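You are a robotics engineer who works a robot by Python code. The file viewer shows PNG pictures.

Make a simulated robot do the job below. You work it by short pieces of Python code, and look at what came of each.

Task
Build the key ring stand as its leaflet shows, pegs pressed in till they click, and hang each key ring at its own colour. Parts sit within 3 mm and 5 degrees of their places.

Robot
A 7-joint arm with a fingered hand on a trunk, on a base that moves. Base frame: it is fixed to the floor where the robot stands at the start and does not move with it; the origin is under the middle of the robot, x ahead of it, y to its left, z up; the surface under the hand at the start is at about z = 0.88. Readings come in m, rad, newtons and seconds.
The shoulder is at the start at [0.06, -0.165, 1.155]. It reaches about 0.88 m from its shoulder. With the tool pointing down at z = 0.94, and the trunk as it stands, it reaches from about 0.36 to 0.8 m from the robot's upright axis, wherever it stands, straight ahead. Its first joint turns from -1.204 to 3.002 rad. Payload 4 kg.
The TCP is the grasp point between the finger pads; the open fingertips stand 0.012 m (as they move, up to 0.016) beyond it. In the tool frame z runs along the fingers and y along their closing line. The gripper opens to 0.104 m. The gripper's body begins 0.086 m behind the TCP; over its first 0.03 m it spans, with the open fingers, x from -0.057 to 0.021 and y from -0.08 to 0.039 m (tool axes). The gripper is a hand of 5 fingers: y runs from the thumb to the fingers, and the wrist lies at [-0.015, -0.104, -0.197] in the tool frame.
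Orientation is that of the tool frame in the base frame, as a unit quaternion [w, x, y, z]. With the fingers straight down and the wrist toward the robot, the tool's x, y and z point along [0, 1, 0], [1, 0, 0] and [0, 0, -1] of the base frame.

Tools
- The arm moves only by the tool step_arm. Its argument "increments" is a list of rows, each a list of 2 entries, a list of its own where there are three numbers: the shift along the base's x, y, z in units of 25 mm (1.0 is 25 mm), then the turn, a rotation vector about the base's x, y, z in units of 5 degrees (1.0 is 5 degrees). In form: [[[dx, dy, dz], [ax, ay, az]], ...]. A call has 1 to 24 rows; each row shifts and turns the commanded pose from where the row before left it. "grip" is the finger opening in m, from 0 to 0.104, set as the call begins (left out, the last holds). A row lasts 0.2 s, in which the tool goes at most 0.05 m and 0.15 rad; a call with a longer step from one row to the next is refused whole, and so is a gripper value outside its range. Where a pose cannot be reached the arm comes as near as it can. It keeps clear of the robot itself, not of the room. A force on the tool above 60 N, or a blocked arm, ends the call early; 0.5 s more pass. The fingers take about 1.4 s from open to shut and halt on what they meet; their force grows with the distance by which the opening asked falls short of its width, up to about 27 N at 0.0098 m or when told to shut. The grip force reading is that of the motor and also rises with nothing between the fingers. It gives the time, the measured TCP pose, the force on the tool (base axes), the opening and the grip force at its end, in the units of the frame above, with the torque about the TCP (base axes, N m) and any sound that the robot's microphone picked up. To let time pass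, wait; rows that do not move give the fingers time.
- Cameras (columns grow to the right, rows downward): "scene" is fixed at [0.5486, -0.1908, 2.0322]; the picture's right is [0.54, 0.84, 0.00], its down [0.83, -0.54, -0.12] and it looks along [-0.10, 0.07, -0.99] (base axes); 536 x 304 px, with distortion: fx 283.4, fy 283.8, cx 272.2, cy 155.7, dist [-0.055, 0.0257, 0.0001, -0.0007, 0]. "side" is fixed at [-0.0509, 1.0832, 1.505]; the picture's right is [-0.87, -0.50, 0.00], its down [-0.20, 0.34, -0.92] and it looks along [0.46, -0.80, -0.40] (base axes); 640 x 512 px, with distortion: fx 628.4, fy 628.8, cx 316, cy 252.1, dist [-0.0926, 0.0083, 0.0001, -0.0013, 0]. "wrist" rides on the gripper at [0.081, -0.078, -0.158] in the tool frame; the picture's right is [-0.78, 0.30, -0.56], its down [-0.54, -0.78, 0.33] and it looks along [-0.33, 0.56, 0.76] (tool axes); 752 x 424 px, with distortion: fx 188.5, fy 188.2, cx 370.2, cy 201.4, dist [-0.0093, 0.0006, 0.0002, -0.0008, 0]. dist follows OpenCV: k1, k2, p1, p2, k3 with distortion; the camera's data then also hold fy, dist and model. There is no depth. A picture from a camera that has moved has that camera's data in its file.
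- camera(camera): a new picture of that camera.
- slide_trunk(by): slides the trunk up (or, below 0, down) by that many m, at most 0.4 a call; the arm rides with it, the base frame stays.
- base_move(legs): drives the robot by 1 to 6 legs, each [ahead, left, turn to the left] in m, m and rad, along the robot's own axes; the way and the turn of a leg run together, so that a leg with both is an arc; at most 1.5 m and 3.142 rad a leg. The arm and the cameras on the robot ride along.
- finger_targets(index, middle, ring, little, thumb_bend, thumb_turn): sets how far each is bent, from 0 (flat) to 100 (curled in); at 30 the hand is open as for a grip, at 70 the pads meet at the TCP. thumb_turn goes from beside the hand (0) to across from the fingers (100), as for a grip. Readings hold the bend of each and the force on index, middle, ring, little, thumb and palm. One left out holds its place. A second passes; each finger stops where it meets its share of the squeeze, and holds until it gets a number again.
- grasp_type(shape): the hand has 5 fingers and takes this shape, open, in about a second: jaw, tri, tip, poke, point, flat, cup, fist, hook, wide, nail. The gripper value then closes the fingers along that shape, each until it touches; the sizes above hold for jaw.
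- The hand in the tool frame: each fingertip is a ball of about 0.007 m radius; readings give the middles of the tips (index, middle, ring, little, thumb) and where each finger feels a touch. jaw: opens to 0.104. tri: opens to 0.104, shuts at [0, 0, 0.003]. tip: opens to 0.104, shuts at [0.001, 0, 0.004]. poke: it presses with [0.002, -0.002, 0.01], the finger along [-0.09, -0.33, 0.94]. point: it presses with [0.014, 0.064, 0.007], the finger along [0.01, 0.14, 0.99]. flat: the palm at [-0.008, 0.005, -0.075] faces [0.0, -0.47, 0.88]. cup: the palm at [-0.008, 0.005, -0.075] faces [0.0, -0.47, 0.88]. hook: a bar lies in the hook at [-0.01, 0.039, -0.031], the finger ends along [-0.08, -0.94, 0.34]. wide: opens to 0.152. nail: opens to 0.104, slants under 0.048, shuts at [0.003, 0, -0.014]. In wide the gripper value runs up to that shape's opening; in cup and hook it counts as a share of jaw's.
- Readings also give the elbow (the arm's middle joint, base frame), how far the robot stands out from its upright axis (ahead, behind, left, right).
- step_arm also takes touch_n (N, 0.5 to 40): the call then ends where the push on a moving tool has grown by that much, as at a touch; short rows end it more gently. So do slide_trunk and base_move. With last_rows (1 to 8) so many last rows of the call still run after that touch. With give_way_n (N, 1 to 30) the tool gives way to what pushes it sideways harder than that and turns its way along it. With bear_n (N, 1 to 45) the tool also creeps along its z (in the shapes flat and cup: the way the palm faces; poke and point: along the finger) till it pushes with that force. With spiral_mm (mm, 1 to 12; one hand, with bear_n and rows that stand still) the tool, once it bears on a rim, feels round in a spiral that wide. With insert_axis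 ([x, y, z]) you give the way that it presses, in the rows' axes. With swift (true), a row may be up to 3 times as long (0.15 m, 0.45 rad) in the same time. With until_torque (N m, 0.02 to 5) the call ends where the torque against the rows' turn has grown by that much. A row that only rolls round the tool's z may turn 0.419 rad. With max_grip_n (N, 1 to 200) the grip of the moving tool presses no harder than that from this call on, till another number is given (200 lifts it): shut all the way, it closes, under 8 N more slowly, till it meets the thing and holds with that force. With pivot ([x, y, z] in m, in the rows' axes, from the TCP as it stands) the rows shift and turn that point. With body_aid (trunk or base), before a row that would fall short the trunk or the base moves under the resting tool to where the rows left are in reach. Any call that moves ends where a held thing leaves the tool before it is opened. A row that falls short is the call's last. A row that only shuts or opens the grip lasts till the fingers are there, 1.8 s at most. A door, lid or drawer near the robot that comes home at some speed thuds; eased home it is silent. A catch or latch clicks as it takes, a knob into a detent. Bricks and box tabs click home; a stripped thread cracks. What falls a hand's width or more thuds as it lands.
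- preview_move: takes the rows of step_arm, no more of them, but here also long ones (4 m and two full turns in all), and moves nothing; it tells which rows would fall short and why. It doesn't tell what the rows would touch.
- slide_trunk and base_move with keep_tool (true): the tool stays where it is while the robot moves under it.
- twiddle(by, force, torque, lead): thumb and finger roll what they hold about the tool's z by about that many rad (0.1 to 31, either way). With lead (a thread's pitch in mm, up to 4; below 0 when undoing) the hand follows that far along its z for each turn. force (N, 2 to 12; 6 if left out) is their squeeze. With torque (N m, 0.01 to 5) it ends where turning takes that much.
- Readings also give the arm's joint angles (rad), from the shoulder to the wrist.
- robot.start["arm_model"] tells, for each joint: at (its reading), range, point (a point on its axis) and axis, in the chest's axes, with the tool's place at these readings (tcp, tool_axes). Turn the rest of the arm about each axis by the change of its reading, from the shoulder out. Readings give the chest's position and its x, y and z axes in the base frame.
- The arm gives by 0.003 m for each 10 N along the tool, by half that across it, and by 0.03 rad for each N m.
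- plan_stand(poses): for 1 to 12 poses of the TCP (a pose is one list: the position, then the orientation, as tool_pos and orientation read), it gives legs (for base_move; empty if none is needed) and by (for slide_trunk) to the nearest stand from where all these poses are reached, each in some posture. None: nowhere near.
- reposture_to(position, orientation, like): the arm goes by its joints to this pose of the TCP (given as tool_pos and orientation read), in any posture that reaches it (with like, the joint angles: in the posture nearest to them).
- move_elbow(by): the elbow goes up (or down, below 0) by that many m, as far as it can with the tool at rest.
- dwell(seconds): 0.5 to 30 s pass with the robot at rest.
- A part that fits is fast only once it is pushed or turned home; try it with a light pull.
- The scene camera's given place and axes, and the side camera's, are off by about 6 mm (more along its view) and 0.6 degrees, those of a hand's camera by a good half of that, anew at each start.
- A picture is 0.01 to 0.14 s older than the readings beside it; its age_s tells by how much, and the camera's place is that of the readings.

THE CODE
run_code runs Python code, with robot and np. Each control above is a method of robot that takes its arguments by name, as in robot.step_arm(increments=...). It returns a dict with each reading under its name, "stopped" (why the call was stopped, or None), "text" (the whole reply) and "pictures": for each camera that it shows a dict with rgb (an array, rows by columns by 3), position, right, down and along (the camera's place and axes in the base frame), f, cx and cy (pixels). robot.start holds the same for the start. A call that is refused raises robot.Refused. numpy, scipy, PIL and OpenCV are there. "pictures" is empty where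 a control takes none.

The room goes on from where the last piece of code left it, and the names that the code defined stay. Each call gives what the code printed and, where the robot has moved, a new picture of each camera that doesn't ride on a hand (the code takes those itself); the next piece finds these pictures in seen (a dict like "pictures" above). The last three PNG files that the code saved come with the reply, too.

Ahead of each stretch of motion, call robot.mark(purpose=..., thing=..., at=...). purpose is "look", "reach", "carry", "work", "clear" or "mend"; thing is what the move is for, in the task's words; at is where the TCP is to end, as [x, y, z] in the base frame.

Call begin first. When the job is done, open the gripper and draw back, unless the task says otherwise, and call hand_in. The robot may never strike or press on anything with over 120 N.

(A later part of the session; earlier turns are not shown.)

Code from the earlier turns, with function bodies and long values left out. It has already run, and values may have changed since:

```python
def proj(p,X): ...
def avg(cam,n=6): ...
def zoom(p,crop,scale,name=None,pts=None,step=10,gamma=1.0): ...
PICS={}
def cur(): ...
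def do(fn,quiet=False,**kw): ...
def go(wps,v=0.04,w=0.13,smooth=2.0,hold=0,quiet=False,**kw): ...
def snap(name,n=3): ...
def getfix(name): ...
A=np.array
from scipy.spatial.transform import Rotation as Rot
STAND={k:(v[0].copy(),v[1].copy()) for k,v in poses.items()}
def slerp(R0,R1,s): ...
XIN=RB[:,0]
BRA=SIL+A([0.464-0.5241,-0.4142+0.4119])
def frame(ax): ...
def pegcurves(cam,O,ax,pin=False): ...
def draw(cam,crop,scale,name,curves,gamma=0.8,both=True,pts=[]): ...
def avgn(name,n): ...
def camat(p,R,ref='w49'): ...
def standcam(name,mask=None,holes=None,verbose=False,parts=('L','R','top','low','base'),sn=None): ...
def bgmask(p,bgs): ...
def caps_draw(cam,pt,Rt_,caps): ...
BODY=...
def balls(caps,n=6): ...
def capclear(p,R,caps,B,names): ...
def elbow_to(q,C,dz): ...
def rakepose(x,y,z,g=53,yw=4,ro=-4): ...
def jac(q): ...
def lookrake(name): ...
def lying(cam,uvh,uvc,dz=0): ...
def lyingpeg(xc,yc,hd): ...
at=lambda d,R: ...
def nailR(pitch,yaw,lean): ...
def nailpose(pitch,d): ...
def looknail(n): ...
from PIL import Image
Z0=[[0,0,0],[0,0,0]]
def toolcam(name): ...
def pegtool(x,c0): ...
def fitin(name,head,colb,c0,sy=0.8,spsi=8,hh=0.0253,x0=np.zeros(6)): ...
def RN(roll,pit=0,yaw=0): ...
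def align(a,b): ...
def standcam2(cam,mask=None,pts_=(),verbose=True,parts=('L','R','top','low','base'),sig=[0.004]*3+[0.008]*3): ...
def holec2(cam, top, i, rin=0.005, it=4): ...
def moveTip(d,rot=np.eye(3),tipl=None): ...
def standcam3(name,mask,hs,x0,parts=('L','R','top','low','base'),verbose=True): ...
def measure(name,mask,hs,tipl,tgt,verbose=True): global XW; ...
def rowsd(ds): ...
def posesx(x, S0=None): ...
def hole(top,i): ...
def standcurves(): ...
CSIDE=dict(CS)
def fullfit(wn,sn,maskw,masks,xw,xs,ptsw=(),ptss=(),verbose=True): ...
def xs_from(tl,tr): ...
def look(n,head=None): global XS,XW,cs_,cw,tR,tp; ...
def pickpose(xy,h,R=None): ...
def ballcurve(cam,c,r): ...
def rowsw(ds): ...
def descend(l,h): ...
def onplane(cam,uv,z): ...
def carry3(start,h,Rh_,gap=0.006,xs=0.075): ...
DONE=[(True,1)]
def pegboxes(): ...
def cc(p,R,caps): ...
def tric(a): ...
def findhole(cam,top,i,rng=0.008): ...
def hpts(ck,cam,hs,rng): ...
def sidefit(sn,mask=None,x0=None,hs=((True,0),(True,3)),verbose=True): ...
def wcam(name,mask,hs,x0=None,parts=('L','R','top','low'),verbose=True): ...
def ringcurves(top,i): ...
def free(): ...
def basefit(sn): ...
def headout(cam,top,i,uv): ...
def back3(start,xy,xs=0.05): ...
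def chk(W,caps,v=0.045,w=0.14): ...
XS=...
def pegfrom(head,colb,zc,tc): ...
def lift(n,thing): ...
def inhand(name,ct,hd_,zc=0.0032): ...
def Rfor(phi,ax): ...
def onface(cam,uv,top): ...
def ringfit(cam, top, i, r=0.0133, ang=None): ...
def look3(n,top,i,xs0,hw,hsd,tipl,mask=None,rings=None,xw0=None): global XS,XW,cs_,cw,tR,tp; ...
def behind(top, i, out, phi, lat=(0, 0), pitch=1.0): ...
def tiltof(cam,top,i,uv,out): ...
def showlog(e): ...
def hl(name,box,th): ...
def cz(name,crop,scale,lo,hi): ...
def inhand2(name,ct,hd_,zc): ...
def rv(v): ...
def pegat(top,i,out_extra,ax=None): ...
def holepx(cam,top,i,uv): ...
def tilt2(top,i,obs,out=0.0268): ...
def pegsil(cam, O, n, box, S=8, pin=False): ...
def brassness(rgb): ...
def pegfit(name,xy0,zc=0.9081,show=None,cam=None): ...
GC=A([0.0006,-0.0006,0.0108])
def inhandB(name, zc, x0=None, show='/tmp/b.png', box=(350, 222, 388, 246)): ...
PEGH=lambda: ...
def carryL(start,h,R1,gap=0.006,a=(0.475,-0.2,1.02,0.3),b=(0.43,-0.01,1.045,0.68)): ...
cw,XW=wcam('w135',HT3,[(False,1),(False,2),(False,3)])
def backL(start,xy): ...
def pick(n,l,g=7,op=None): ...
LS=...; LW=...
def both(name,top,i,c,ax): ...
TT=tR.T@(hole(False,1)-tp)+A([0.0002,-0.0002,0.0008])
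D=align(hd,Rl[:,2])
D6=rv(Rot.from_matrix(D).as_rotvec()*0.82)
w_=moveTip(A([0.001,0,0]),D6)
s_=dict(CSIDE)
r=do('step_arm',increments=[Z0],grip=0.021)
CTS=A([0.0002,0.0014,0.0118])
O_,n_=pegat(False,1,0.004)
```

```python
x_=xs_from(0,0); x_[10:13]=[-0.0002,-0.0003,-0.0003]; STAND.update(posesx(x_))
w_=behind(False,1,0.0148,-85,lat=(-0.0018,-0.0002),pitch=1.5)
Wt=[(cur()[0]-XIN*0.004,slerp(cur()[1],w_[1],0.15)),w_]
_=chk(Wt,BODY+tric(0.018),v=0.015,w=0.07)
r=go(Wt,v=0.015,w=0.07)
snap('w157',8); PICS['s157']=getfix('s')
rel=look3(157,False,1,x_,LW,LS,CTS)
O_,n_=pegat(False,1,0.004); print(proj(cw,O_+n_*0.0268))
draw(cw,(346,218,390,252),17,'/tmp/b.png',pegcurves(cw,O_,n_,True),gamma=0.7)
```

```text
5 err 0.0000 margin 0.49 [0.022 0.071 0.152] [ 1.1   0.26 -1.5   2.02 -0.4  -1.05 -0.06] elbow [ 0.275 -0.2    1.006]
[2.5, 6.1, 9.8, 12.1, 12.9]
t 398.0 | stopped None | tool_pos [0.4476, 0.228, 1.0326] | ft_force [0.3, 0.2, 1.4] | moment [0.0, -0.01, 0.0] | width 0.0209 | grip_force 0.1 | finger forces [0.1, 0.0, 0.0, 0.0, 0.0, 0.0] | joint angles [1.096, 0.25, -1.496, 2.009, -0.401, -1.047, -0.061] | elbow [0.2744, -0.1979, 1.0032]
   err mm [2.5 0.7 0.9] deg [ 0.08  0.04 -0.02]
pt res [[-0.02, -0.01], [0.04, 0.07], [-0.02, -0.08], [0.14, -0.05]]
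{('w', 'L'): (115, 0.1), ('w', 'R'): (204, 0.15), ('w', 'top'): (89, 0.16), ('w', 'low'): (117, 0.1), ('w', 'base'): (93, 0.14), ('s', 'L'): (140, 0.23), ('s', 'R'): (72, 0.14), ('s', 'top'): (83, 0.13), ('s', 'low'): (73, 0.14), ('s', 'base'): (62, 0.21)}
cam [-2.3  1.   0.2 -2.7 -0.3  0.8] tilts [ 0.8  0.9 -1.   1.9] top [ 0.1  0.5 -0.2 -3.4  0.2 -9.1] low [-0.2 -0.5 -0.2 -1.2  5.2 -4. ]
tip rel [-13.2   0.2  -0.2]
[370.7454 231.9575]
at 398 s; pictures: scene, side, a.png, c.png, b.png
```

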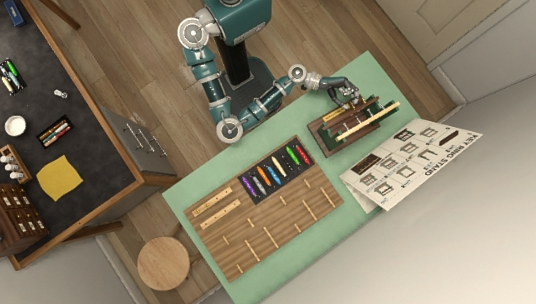

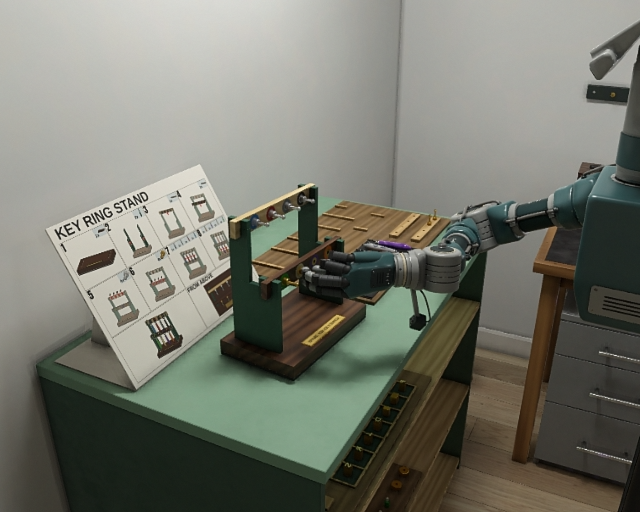

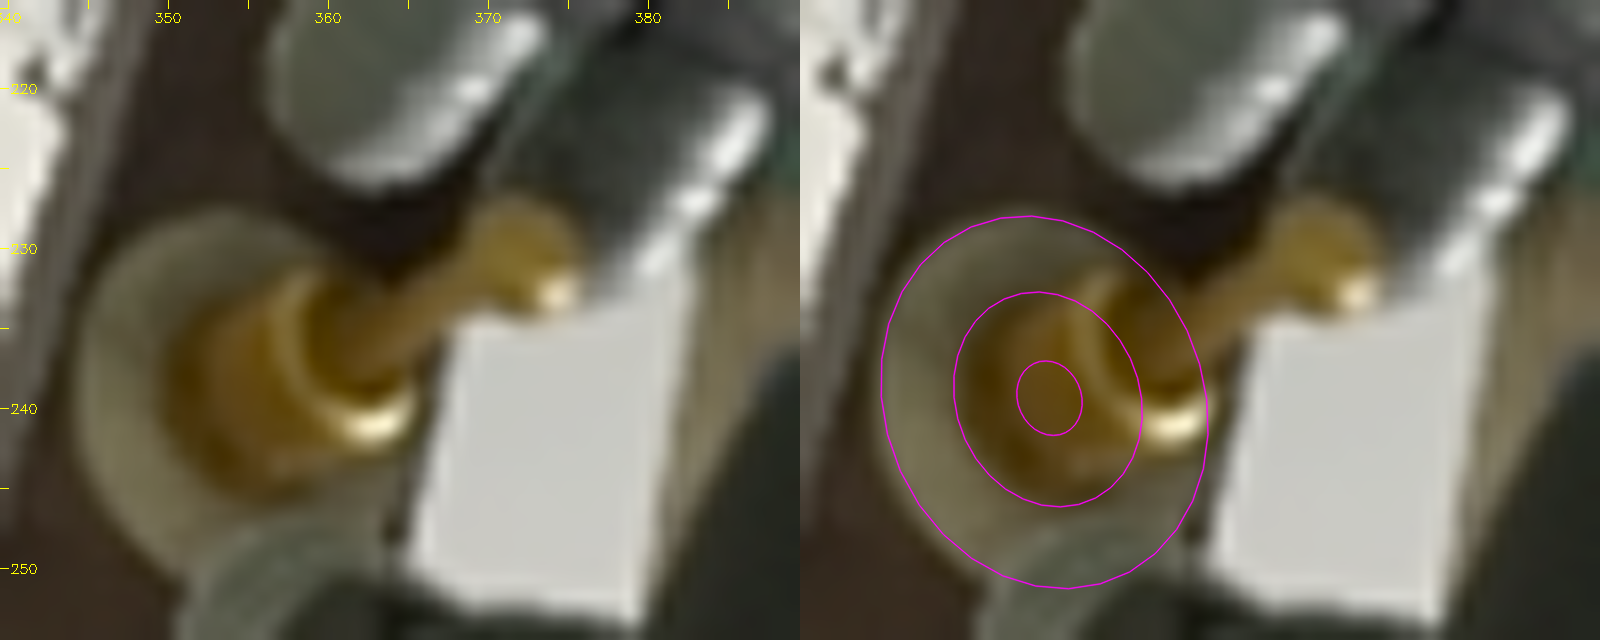

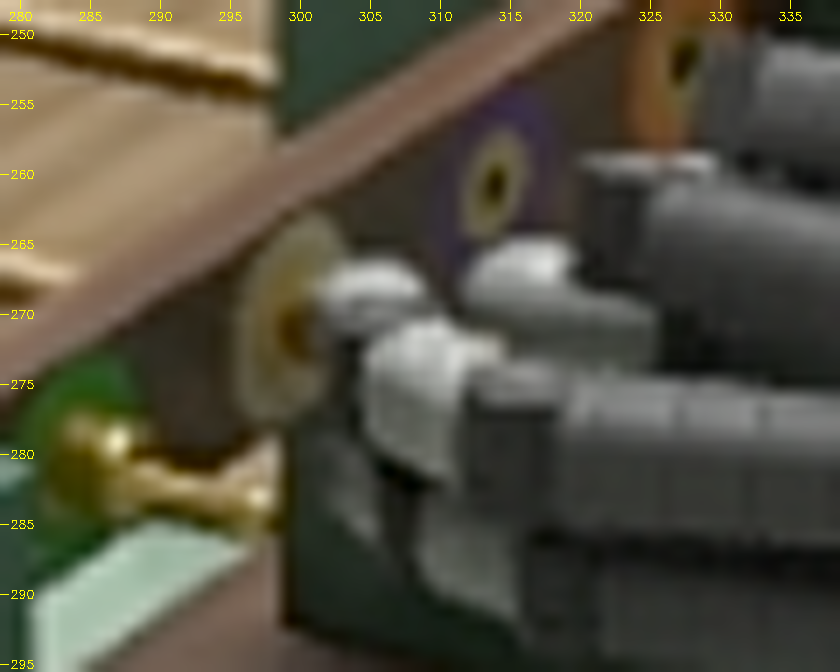

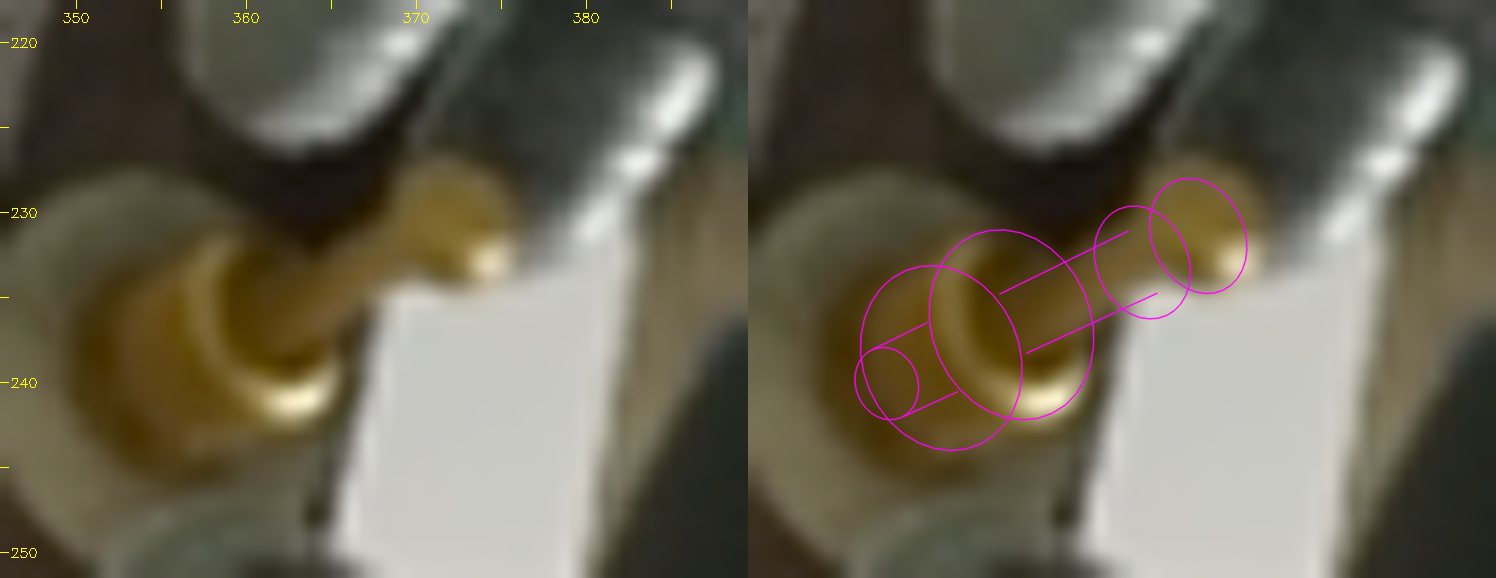

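```python
r=do('step_arm',increments=rowsd([[-2.2,0,0],[0,0,0],[0,0,0],[0,0,0]]),grip=0.0,max_grip_n=3)
r=do('step_arm',increments=rowsd([[1.4,-0.2,0],[1.3,-0.1,0]]+[[1.2,0,0.68]]*4+[[1.1,0,0.05]]*5),touch_n=4.5)
print(r.get('heard'),r['fingertips'])
snap('w158',8); PICS['s158']=getfix('s')
rel=look3(158,False,1,xs_from(0.033,0.028),LW,LS,CTS)
O_,n_=pegat(False,1,0.003); print(proj(cw,O_+n_*0.0268))
draw(cw,(346,218,390,252),17,'/tmp/b.png',pegcurves(cw,O_,n_,True),gamma=0.7)
```

```text
t 399.2 | stopped None | tool_pos [0.4451, 0.2264, 1.0327] | ft_force [0.0, 0.5, 0.4] | moment [-0.02, 0.01, 0.0] | width 0.0 | grip_force 3.3 | finger forces [0.1, 0.7, 0.0, 0.0, 0.1, 0.0] | joint angles [1.093, 0.25, -1.497, 2.014, -0.403, -1.052, -0.063] | elbow [0.274, -0.1981, 1.0049]
    mean force : [0.02, 0.08, -0.16]
    touch : [None, [-0.0031, 0.0032, 0.0018], None, None, None]
t 402.0 | stopped stopped in row 11: the force on the tool changed by as much as was asked; the commanded pose now lies on the row's line, as far along as the tool got | tool_pos [0.4531, 0.2242, 1.0372] | ft_force [-0.7, 0.4, 0.2] | moment [0.0, -0.01, -0.01] | width 0.0 | grip_force 3.1 | finger forces [0.0, 1.2, 0.0, 0.0, 0.0, 0.1] | joint angles [1.105, 0.255, -1.484, 1.995, -0.389, -1.028, -0.063] | elbow [0.2752, -0.2015, 1.0084]
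    touch : [None, [-0.0041, 0.0021, 0.0079], None, None, None]
    stopped in row 11 : the force on the tool changed by as much as was asked; the commanded pose now lies on the row's line, as far along as the tool got
None [[0.0091, 0.0019, 0.0045], [-0.0096, 0.001, 0.0026], [-0.024, -0.0064, -0.0612], [-0.0361, -0.0064, -0.0653], [0.0006, -0.0055, 0.0022]]
pt res [[-0.01, -0.06], [-0.02, -0.02], [-0.02, 0.09], [-0.01, -0.06]]
{('w', 'L'): (100, 0.11), ('w', 'R'): (172, 0.2), ('w', 'top'): (106, 0.13), ('w', 'low'): (112, 0.09), ('w', 'base'): (95, 0.26), ('s', 'L'): (144, 0.18), ('s', 'R'): (73, 0.3), ('s', 'top'): (92, 0.11), ('s', 'low'): (68, 0.18), ('s', 'base'): (63, 0.21)}
cam [-2.   0.9  0.4 -1.4 -2.9  1.4] tilts [30.5 27.5 -1.8  2.9] top [ 6.6  0.2  0.8 -1.2  1.6 -5.9] low [ 4.1 -0.8  2.5 -0.9 17.2 -0.8]
tip rel [-10.   -0.3   0.7]
[371.7192 230.8196]
at 402 s; pictures: scene, side, a.png, c.png, b.png
```

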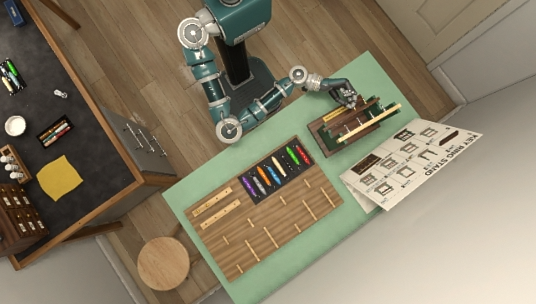

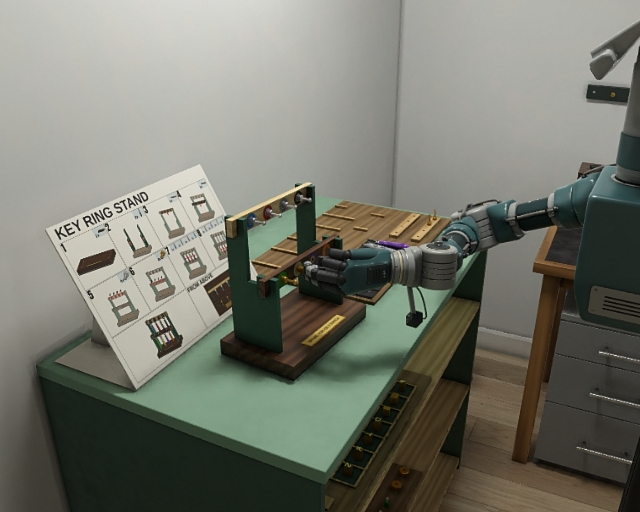

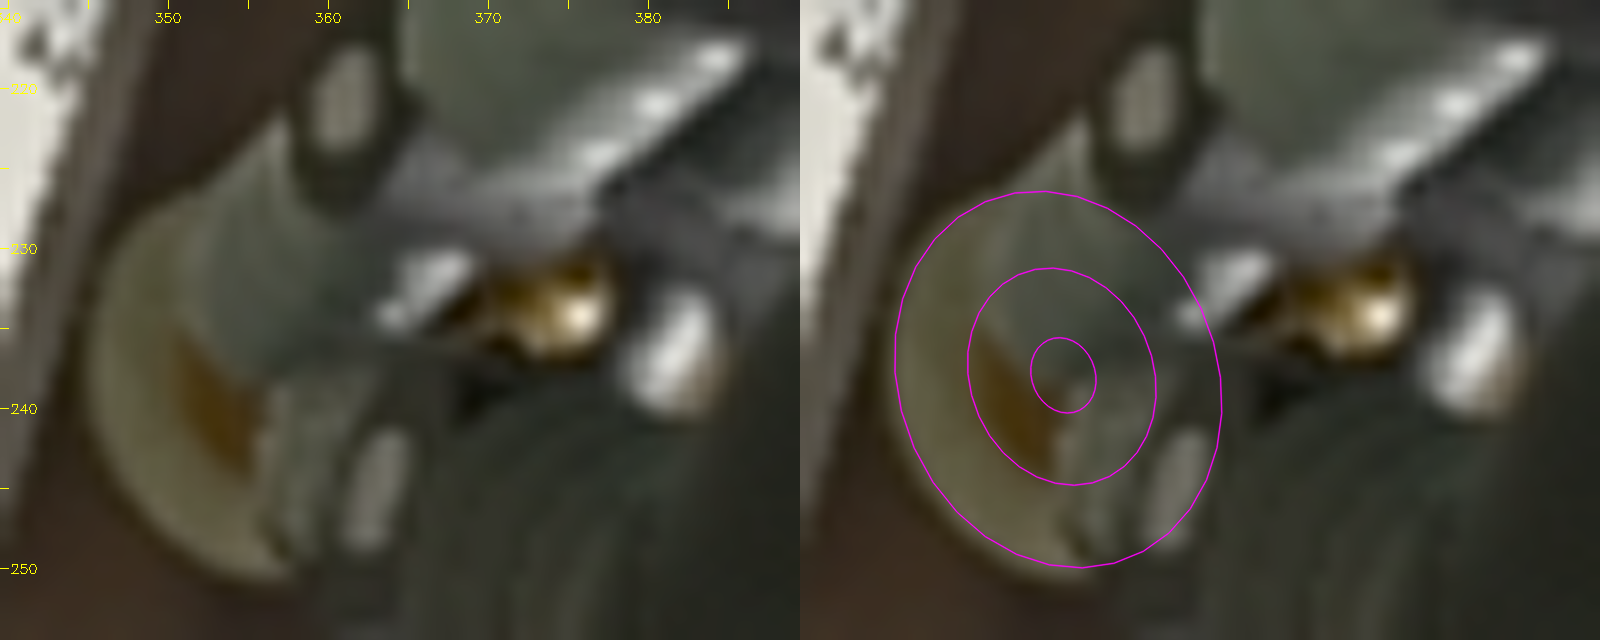

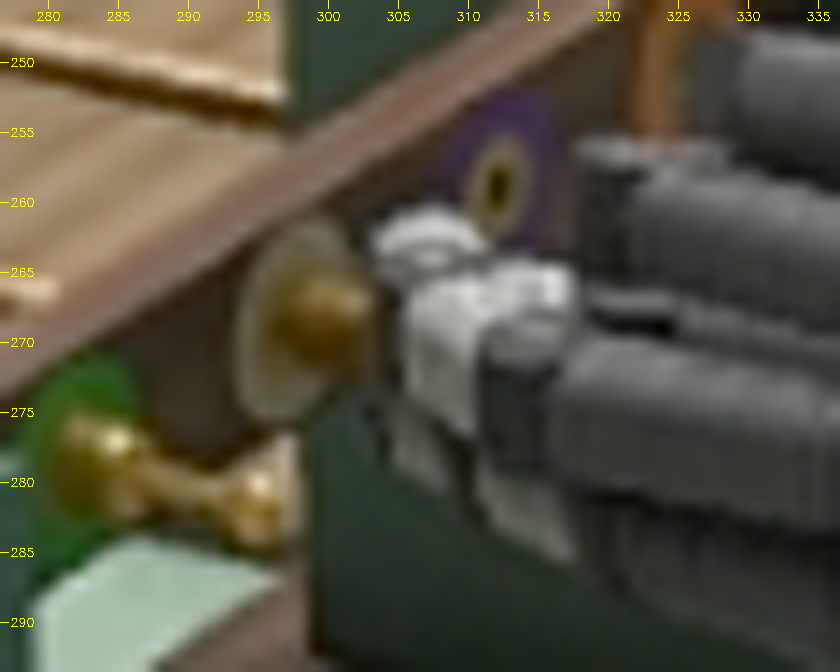

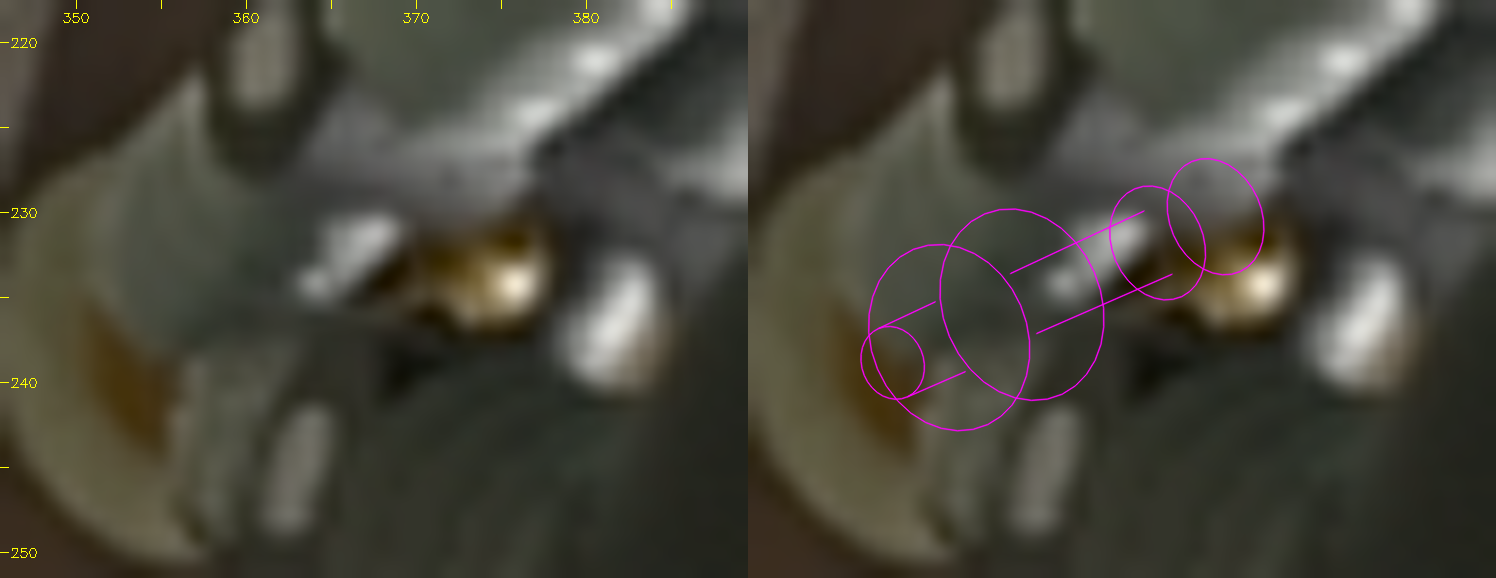

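```python
tiltof(cw,False,1,(374.0,232.5),0.031)
r=do('step_arm',increments=rowsd([[0.5,0.6,-0.7],[0.7,0.6,-0.6],[0.9,0.3,-0.3]]+[[1.0,0,0]]*8),touch_n=9.0)
print(r.get('heard'),r['fingertips'])
snap('w159',8); PICS['s159']=getfix('s')
rel=look3(159,False,1,XS,LW,LS,CTS)
O_,n_=pegat(False,1,0.0); print(proj(cw,O_+n_*0.0268))
draw(cw,(346,218,390,252),17,'/tmp/b.png',pegcurves(cw,O_,n_,True),gamma=0.7)
```

```text
head offset y,z mm [-1.2  2.2] tilt 4.6
t 404.6 | stopped None | tool_pos [0.4598, 0.2286, 1.0357] | ft_force [-8.2, -0.4, 1.9] | moment [0.01, -0.03, 0.01] | width 0.0 | grip_force 2.9 | finger forces [0.2, 5.3, 0.0, 0.0, 3.6, 0.1] | joint angles [1.105, 0.25, -1.48, 1.967, -0.389, -1.0, -0.056] | elbow [0.2811, -0.1977, 1.0072]
    touch : [None, [-0.0043, 0.0008, 0.0067], None, None, [0.0008, -0.0005, 0.0059]]
    heard : snap
snap [[0.0084, 0.0009, 0.0042], [-0.0091, 0.0, 0.0024], [-0.024, -0.0064, -0.0612], [-0.0361, -0.0064, -0.0653], [0.0002, -0.0058, 0.0023]]
pt res [[0.05, -0.12], [-0.01, -0.19], [0.02, 0.03], [-0.03, -0.03]]
{('w', 'L'): (101, 0.09), ('w', 'R'): (143, 0.2), ('w', 'top'): (98, 0.13), ('w', 'low'): (112, 0.09), ('w', 'base'): (94, 0.18), ('s', 'L'): (139, 0.2), ('s', 'R'): (63, 0.17), ('s', 'top'): (95, 0.12), ('s', 'low'): (68, 0.18), ('s', 'base'): (64, 0.2)}
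cam [-3.6  2.4 -0.4 -2.8 -1.6  2.1] tilts [ 33.8  32.2 -17.4 -12.6] top [ 7.5  3.8  0.8 -1.4  6.8 -7.1] low [ 4.5  1.6  2.8 -0.8 31.1 -0.3]
tip rel [-5.6  0.2 -1.1]
[374.1845 231.6575]
at 405 s; pictures: scene, side, a.png, c.png, b.png
```

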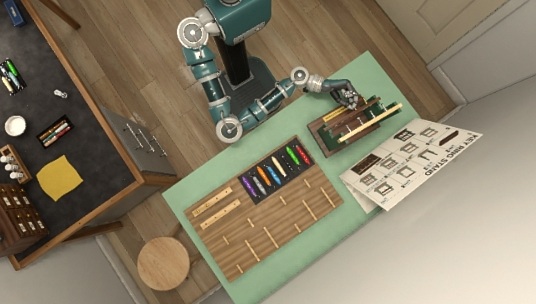

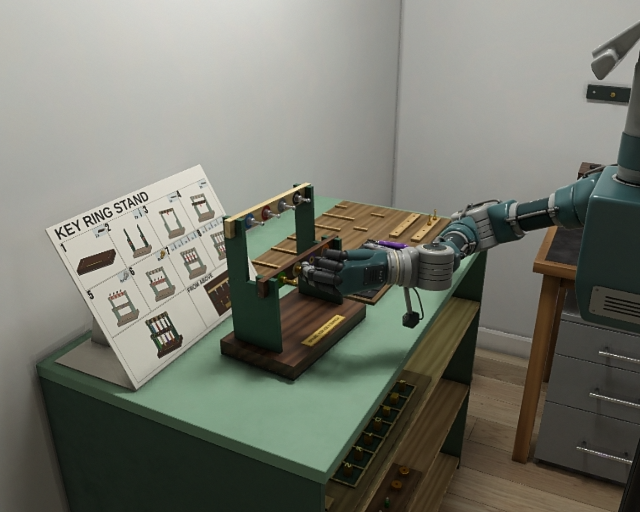

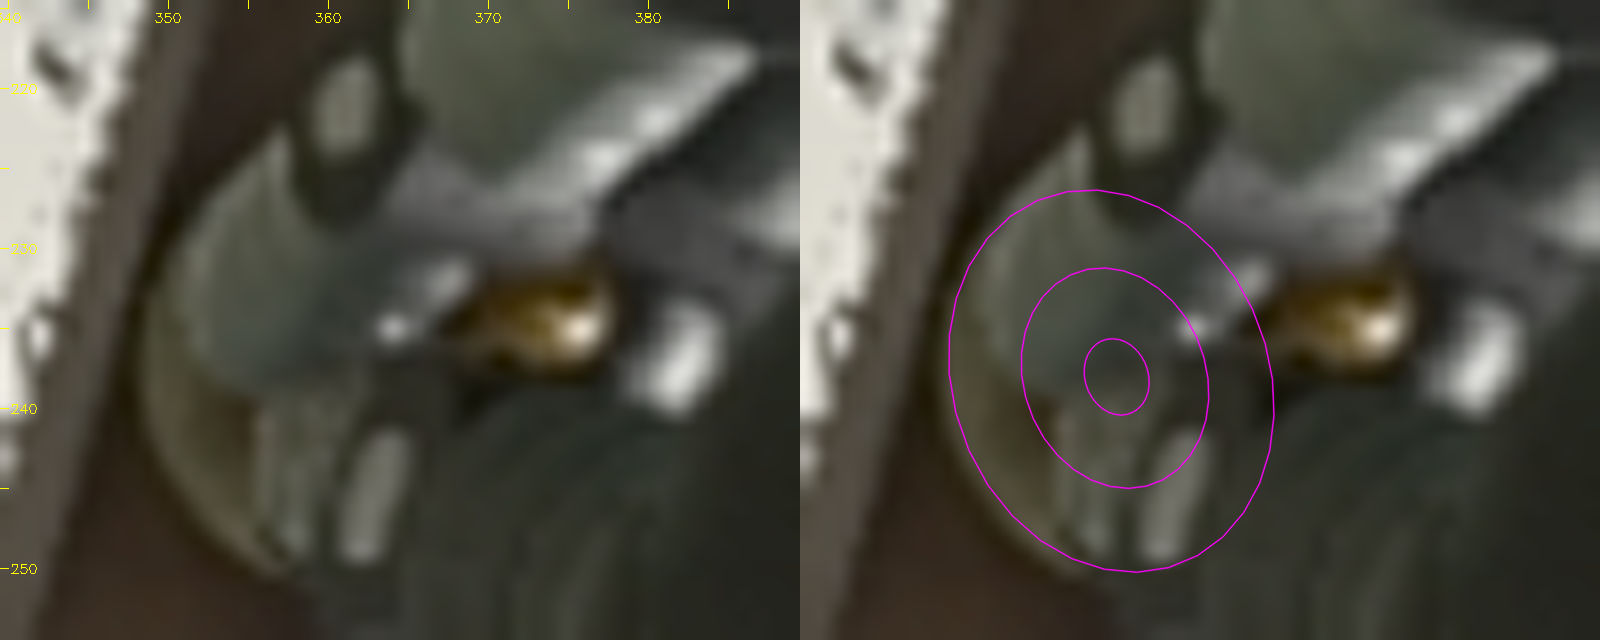

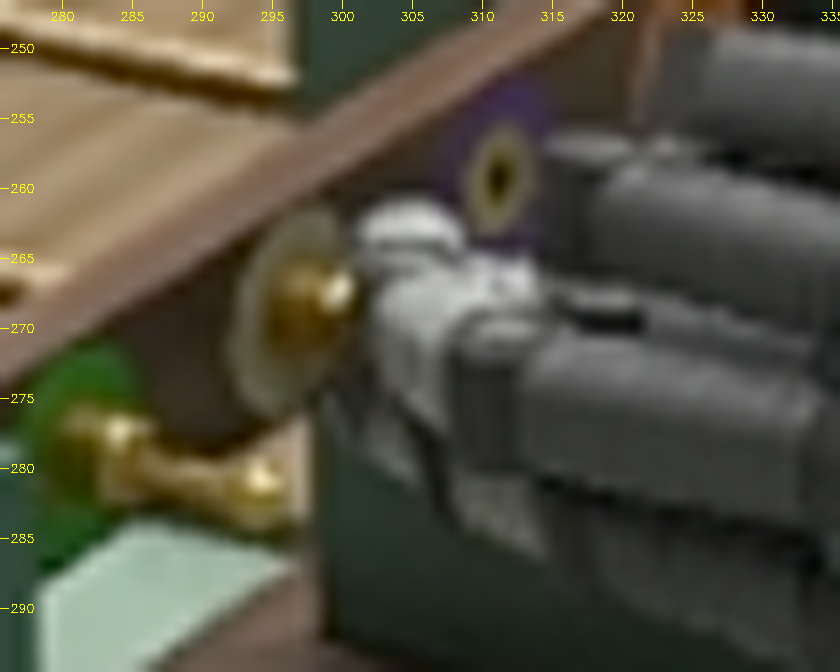

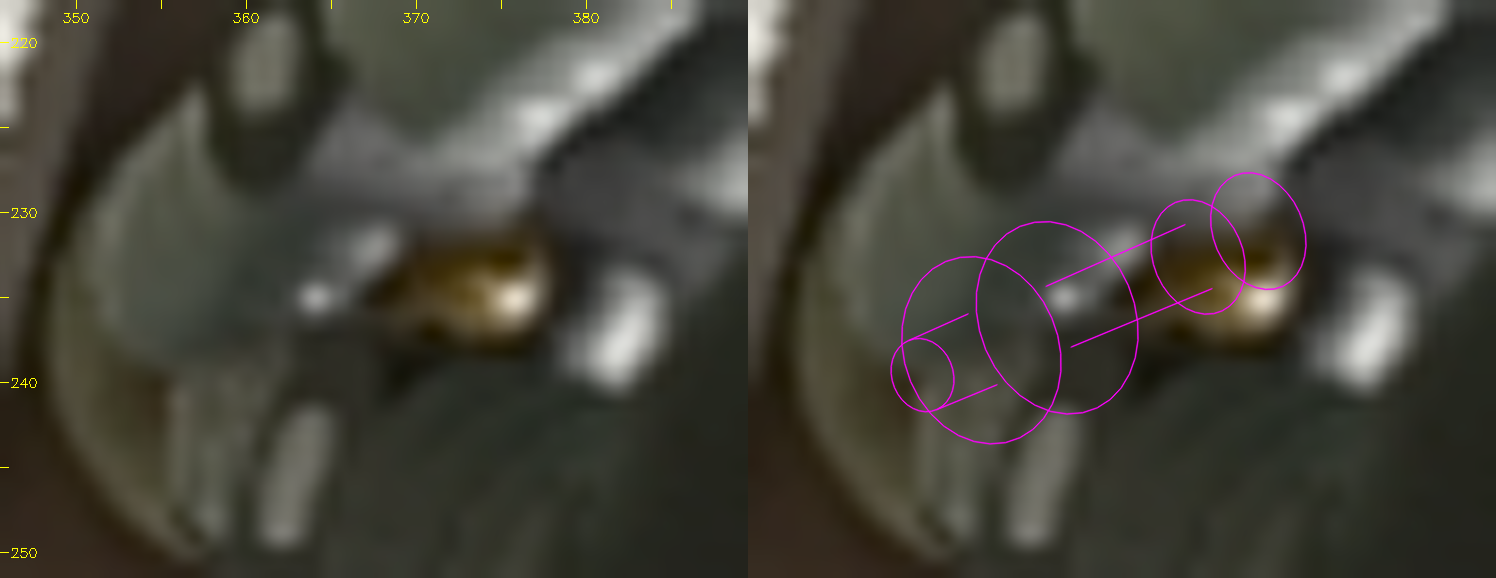

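```python
DONE.append((False,1))
r=do('step_arm',increments=rowsd([[-1.5,0.3,0.2],[-2.5,0,-0.2],[-2.5,-0.5,-0.9],[-2.5,-0.6,-0.9],[-2.5,-0.3,-0.3],[-2.5,0,0],[-2,0,0]]))
print(r['fingertips'],r.get('heard'))
robot.mark(purpose='clear',thing='brass peg',at=[float(x) for x in np.round(cur()[0],4)])
r=do('step_arm',increments=[Z0],grip=0.02,max_grip_n=12)
snap('w160',10); PICS['s160']=getfix('s')
rel=look3(160,False,1,xs_from(0,0),LW,LS,CTS)
O_,n_=pegat(False,1,0.0); print(proj(cw,O_+n_*0.0268))
draw(cw,(346,218,390,252),17,'/tmp/b.png',pegcurves(cw,O_,n_,True),gamma=0.7)
```

```text
t 406.2 | stopped None | tool_pos [0.4504, 0.2278, 1.0326] | ft_force [1.0, 0.5, 0.4] | moment [-0.04, 0.02, -0.01] | width 0.0 | grip_force 2.5 | finger forces [0.0, 0.9, 0.0, 0.0, 0.0, 0.0] | joint angles [1.087, 0.248, -1.487, 2.0, -0.403, -1.038, -0.07] | elbow [0.2716, -0.1973, 1.0054]
    touch : [None, [-0.0025, 0.0054, -0.0006], None, None, None]
[[0.0096, 0.0021, 0.0039], [-0.0097, 0.0017, 0.0025], [-0.024, -0.0064, -0.0612], [-0.0361, -0.0064, -0.0653], [-0.0001, -0.004, 0.0024]] None
t 407.3 | stopped None | tool_pos [0.4478, 0.2277, 1.0325] | ft_force [-0.1, -0.3, 0.3] | moment [-0.02, 0.0, 0.05] | width 0.0189 | grip_force 0.0 | finger forces [0.1, 0.1, 0.0, 0.0, 0.0, 0.0] | joint angles [1.086, 0.246, -1.487, 2.002, -0.405, -1.04, -0.07] | elbow [0.2746, -0.1974, 1.0034]
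    mean force : [0.33, -0.29, -0.03]
pt res [[0.01, -0.05], [0.04, 0.02], [-0.0, 0.03], [0.1, -0.01]]
{('w', 'L'): (109, 0.09), ('w', 'R'): (192, 0.18), ('w', 'top'): (102, 0.14), ('w', 'low'): (116, 0.1), ('w', 'base'): (92, 0.15), ('s', 'L'): (137, 0.19), ('s', 'R'): (75, 0.16), ('s', 'top'): (81, 0.12), ('s', 'low'): (65, 0.12), ('s', 'base'): (62, 0.21)}
cam [-3.2  2.8 -0.5  0.4 -0.9  0. ] tilts [-0.3 -0.1  0.5  3. ] top [ -0.1   0.1  -0.2  -2.2 -17.6  -7.6] low [-0.9 -0.4 -0.3 -1.4  3.9 -2. ]
tip rel [-11.4   1.4  -0.9]
[369.8393 233.9837]
at 408 s; pictures: scene, side, a.png, c.png, b.png
```

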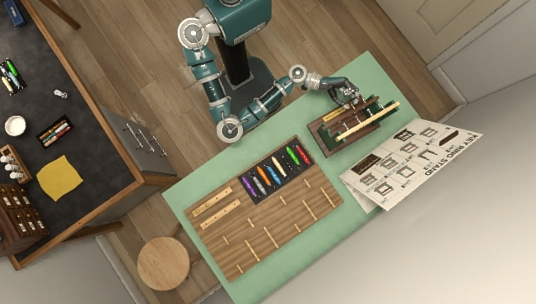

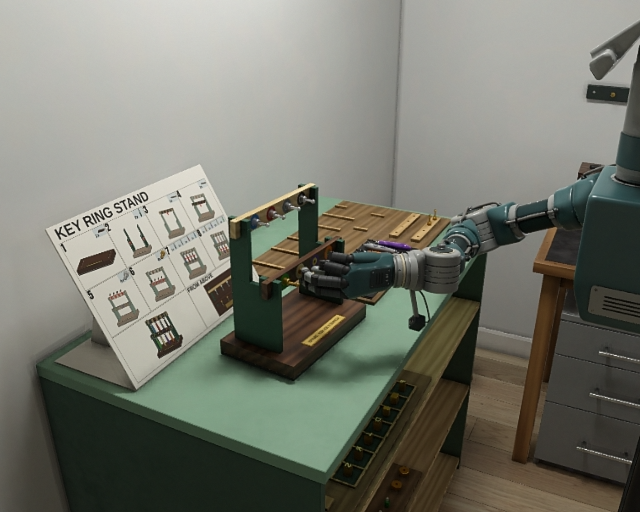

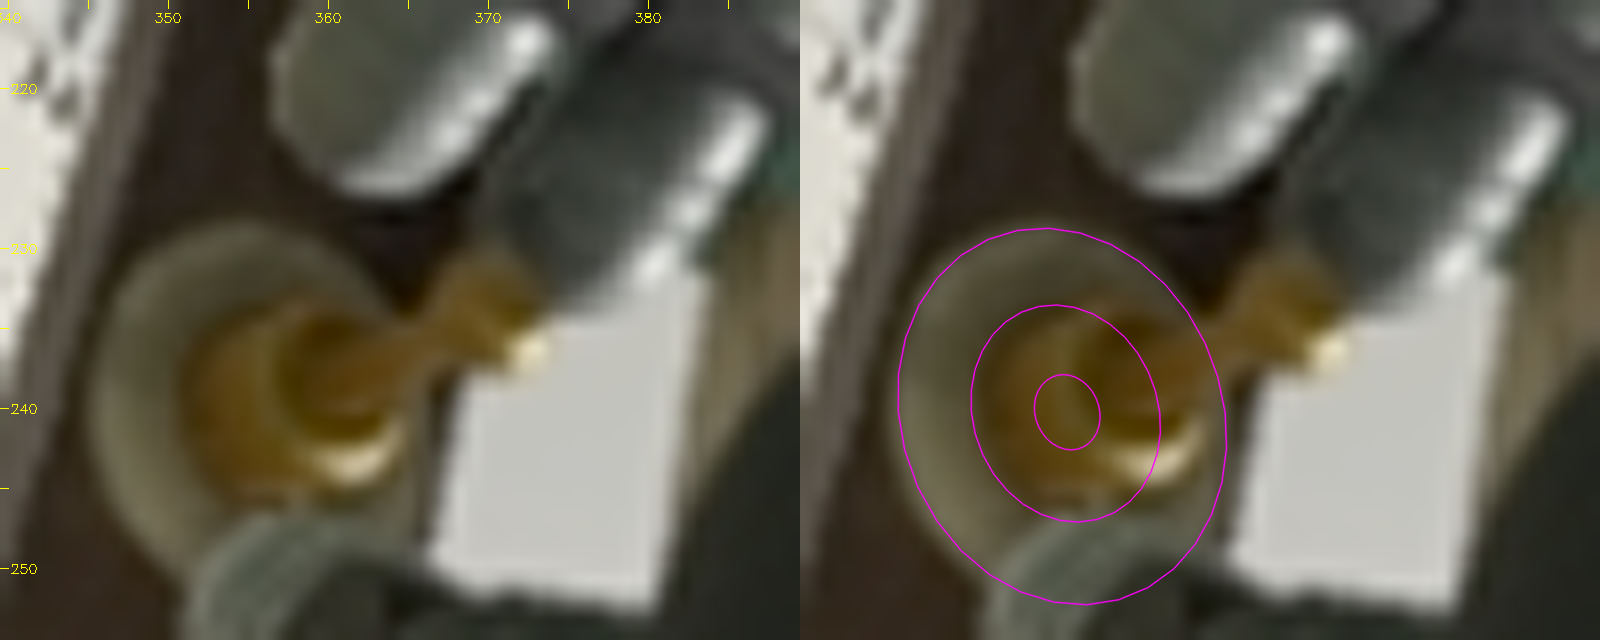

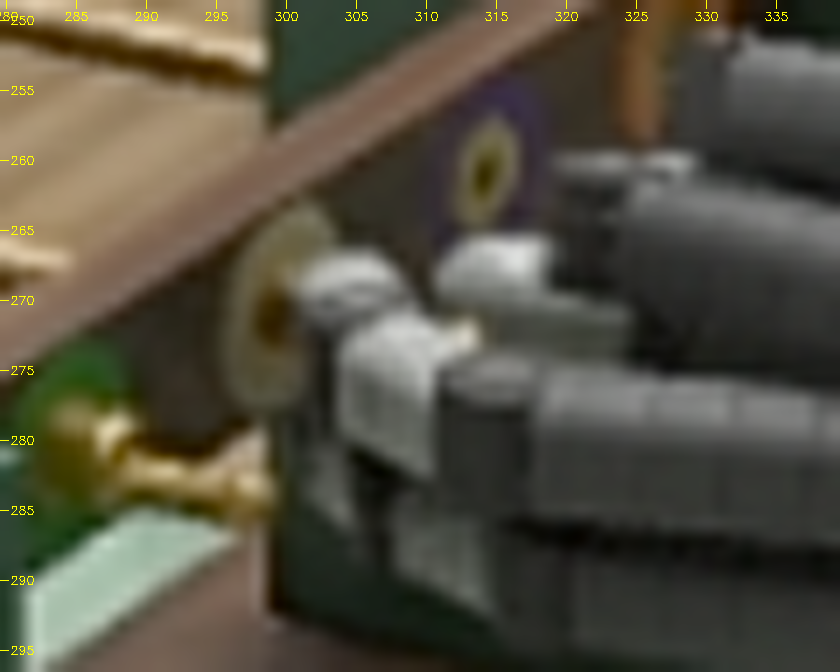

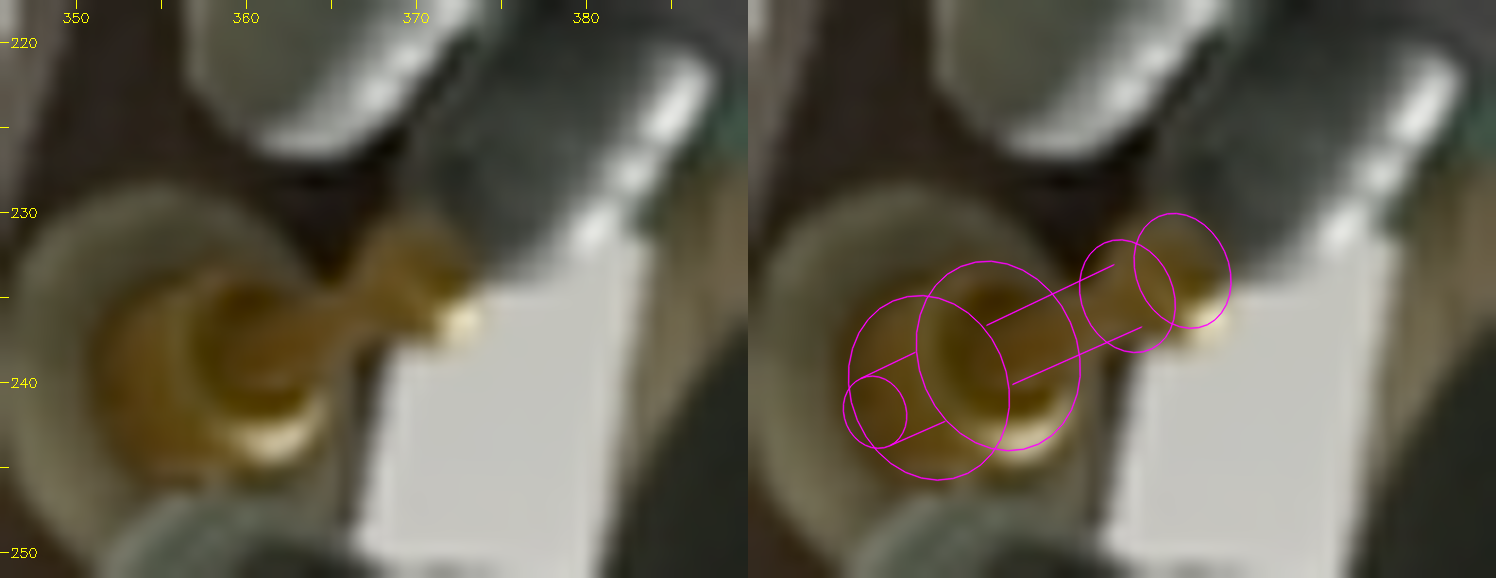

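```python
Wb=backL(cur(),A(BRA[2])+A([-0.0005,0.001]))
oo,cl=chk(Wb,BODY+tric(0.0177))
if oo[1]<0.002 and oo[2]>0.05 and min(cl)>1:
    robot.mark(purpose='reach',thing='brass peg',at=[float(x) for x in np.round(Wb[-1][0],4)])
    r=go(Wb,v=0.05,w=0.145)
    p=snap('w161',6)
    P,l=pegfit('w161',A(BRA[2])+A([0.0005,0.001]),show='/tmp/a.png')
```

```text
24 err 0.0001 margin 0.07 [0.039 0.104 0.094] [ 0.52  1.31 -0.43  1.7   0.9  -1.16  0.74] elbow [ 0.04  -0.459  1.082]
[3.7, 5.0, 16.9, 29.9, 51.0, 40.4, 25.6, 34.6, 53.5, 70.8, 95.0, 124.9, 130.0, 125.8, 121.7, 116.1, 108.2, 99.9, 91.7, 83.3, 70.8, 53.1, 38.9, 33.8]
t 412.7 | stopped None | tool_pos [0.4677, -0.436, 0.9274] | ft_force [0.3, 0.4, -0.4] | moment [0.0, -0.05, -0.03] | width 0.0192 | grip_force 0.1 | finger forces [0.1, 0.1, 0.0, 0.1, 0.1, 0.0] | joint angles [0.511, 1.292, -0.41, 1.721, 0.878, -1.182, 0.75] | elbow [0.0442, -0.4563, 1.0739]
   err mm [ 0.7  3.  -0.9] deg [-0.14  0.03  0.13]
w161 peg [ 0.4649 -0.4358  0.9081] in tool mm [-0.34 -1.12 19.82] score 87.2 px [356.97 239.85]
at 413 s; pictures: scene, side, a.png
```

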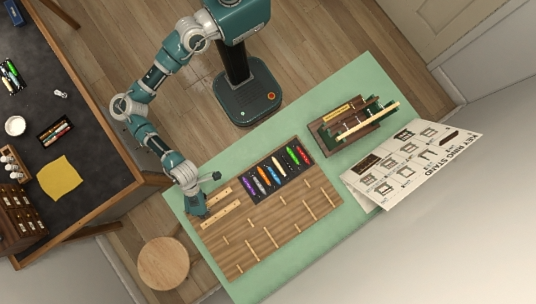

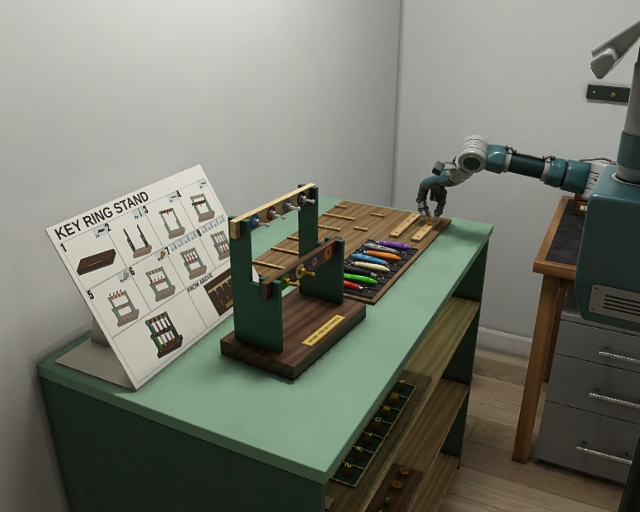

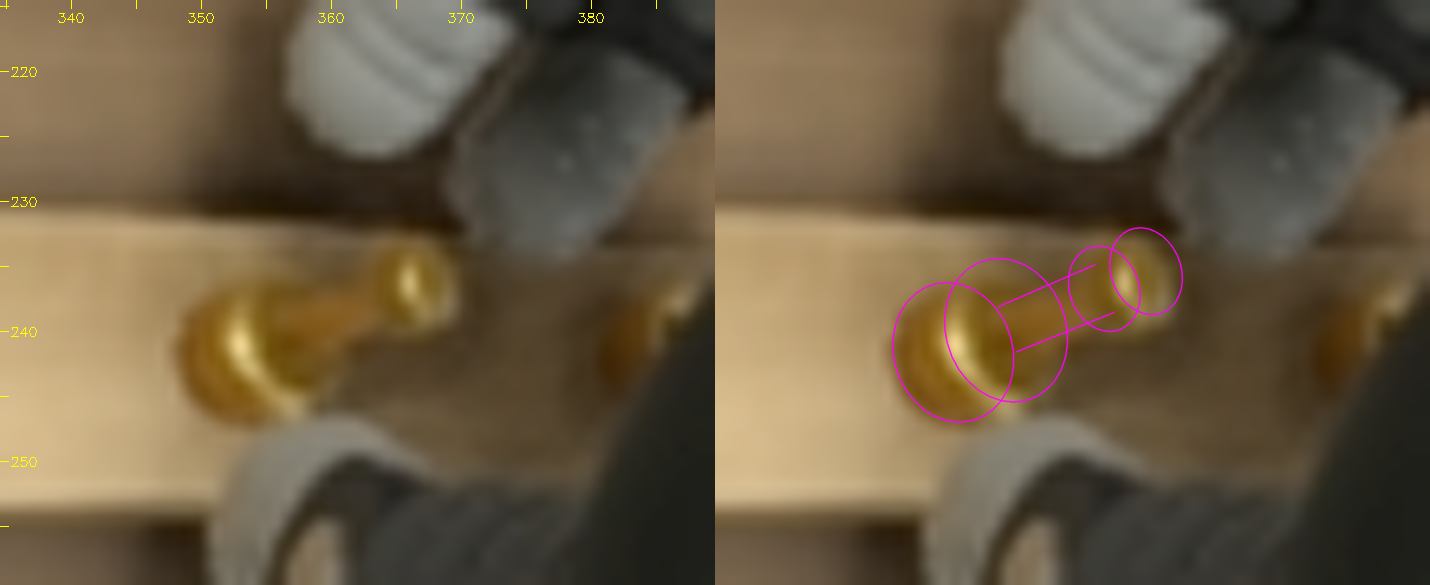

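```python
def pick(n,l,g=6.5,op=None):
    h=(l[2]+0.008-GC[2])*1000
    kw={} if op is None else dict(grip=op)
    r=do('step_arm',increments=descend(l,h)+rowsw([[0,0,-0.8]]*2),touch_n=1.5,**kw)
    if not r['stopped']: print('NO TOUCH'); return None
    p=snap('w%d'%n,4); P_,l_=pegfit('w%d'%n,P[:2])
    if np.hypot(*(l_[:2]-GC[:2]))>0.0035 or l_[2]>0.0045: print('OFF'); return None
    d=cur()[1]@A([l_[0]-GC[0],l_[1]-GC[1],0])*1000*0.6; d[2]=0
    r=do('step_arm',increments=rowsw([d+[0,0,-0.3],[0,0,0],[0,0,0],[0,0,-1.0],[0,0,-1.0],[0,0,-0.8],[0,0,0]]),grip=0.0,max_grip_n=g)
    return r
robot.mark(purpose='reach',thing='brass peg',at=[float(P[0]),float(P[1]),0.909])
l=l+A([0.0013,-0.0006,0])
r=pick(162,l)
if r is not None:
    print(r['fingertips']); snap('w163',4)
    a=zoom(PICS['w162'],(345,215,395,260),16,gamma=0.8,step=5); b=zoom(PICS['w163'],(345,215,395,260),16,gamma=0.8,step=5); Image.fromarray(np.hstack([a,b])).save('/tmp/a.png')
    pegfit('w163',P[:2])
```

```text
t 415.3 | stopped stopped in row 10: the force on the tool changed by as much as was asked; the commanded pose now lies on the row's line, as far along as the tool got | tool_pos [0.466, -0.4373, 0.9079] | ft_force [0.5, 0.6, 0.3] | moment [-0.02, 0.0, 0.03] | width 0.0202 | grip_force 0.1 | finger forces [0.1, 0.1, 0.1, 0.0, 0.0, 0.1] | joint angles [0.471, 1.29, -0.417, 1.716, 0.857, -1.138, 0.768] | elbow [0.0393, -0.4593, 1.0743]
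    stopped in row 10 : the force on the tool changed by as much as was asked; the commanded pose now lies on the row's line, as far along as the tool got
w162 peg [ 0.4668 -0.4365  0.9081] in tool mm [1.23 0.83 2.47] score 92.2 px [365.05 234.46]
t 417.3 | stopped None | tool_pos [0.4657, -0.438, 0.9091] | ft_force [0.5, -0.8, 6.0] | moment [-0.03, -0.08, -0.04] | width 0.0015 | grip_force 6.3 | finger forces [11.7, 2.2, 0.1, 0.0, 6.4, 0.0] | joint angles [0.471, 1.286, -0.417, 1.712, 0.852, -1.134, 0.768] | elbow [0.0393, -0.4593, 1.0743]
    touch : [[0.006, 0.009, 0.0089], [-0.0045, 0.0051, 0.0038], None, None, [0.0003, -0.0041, 0.0042]]
[[0.0087, 0.0084, 0.0048], [-0.0096, 0.0079, 0.0032], [-0.0252, -0.005, -0.0633], [-0.037, -0.0063, -0.0693], [-0.0014, -0.0104, 0.0024]]
w163 peg [ 0.4664 -0.4374  0.9081] in tool mm [1.08 0.75 3.07] score 53.9 px [364.82 234.71]
at 417 s; pictures: scene, side, a.png
```

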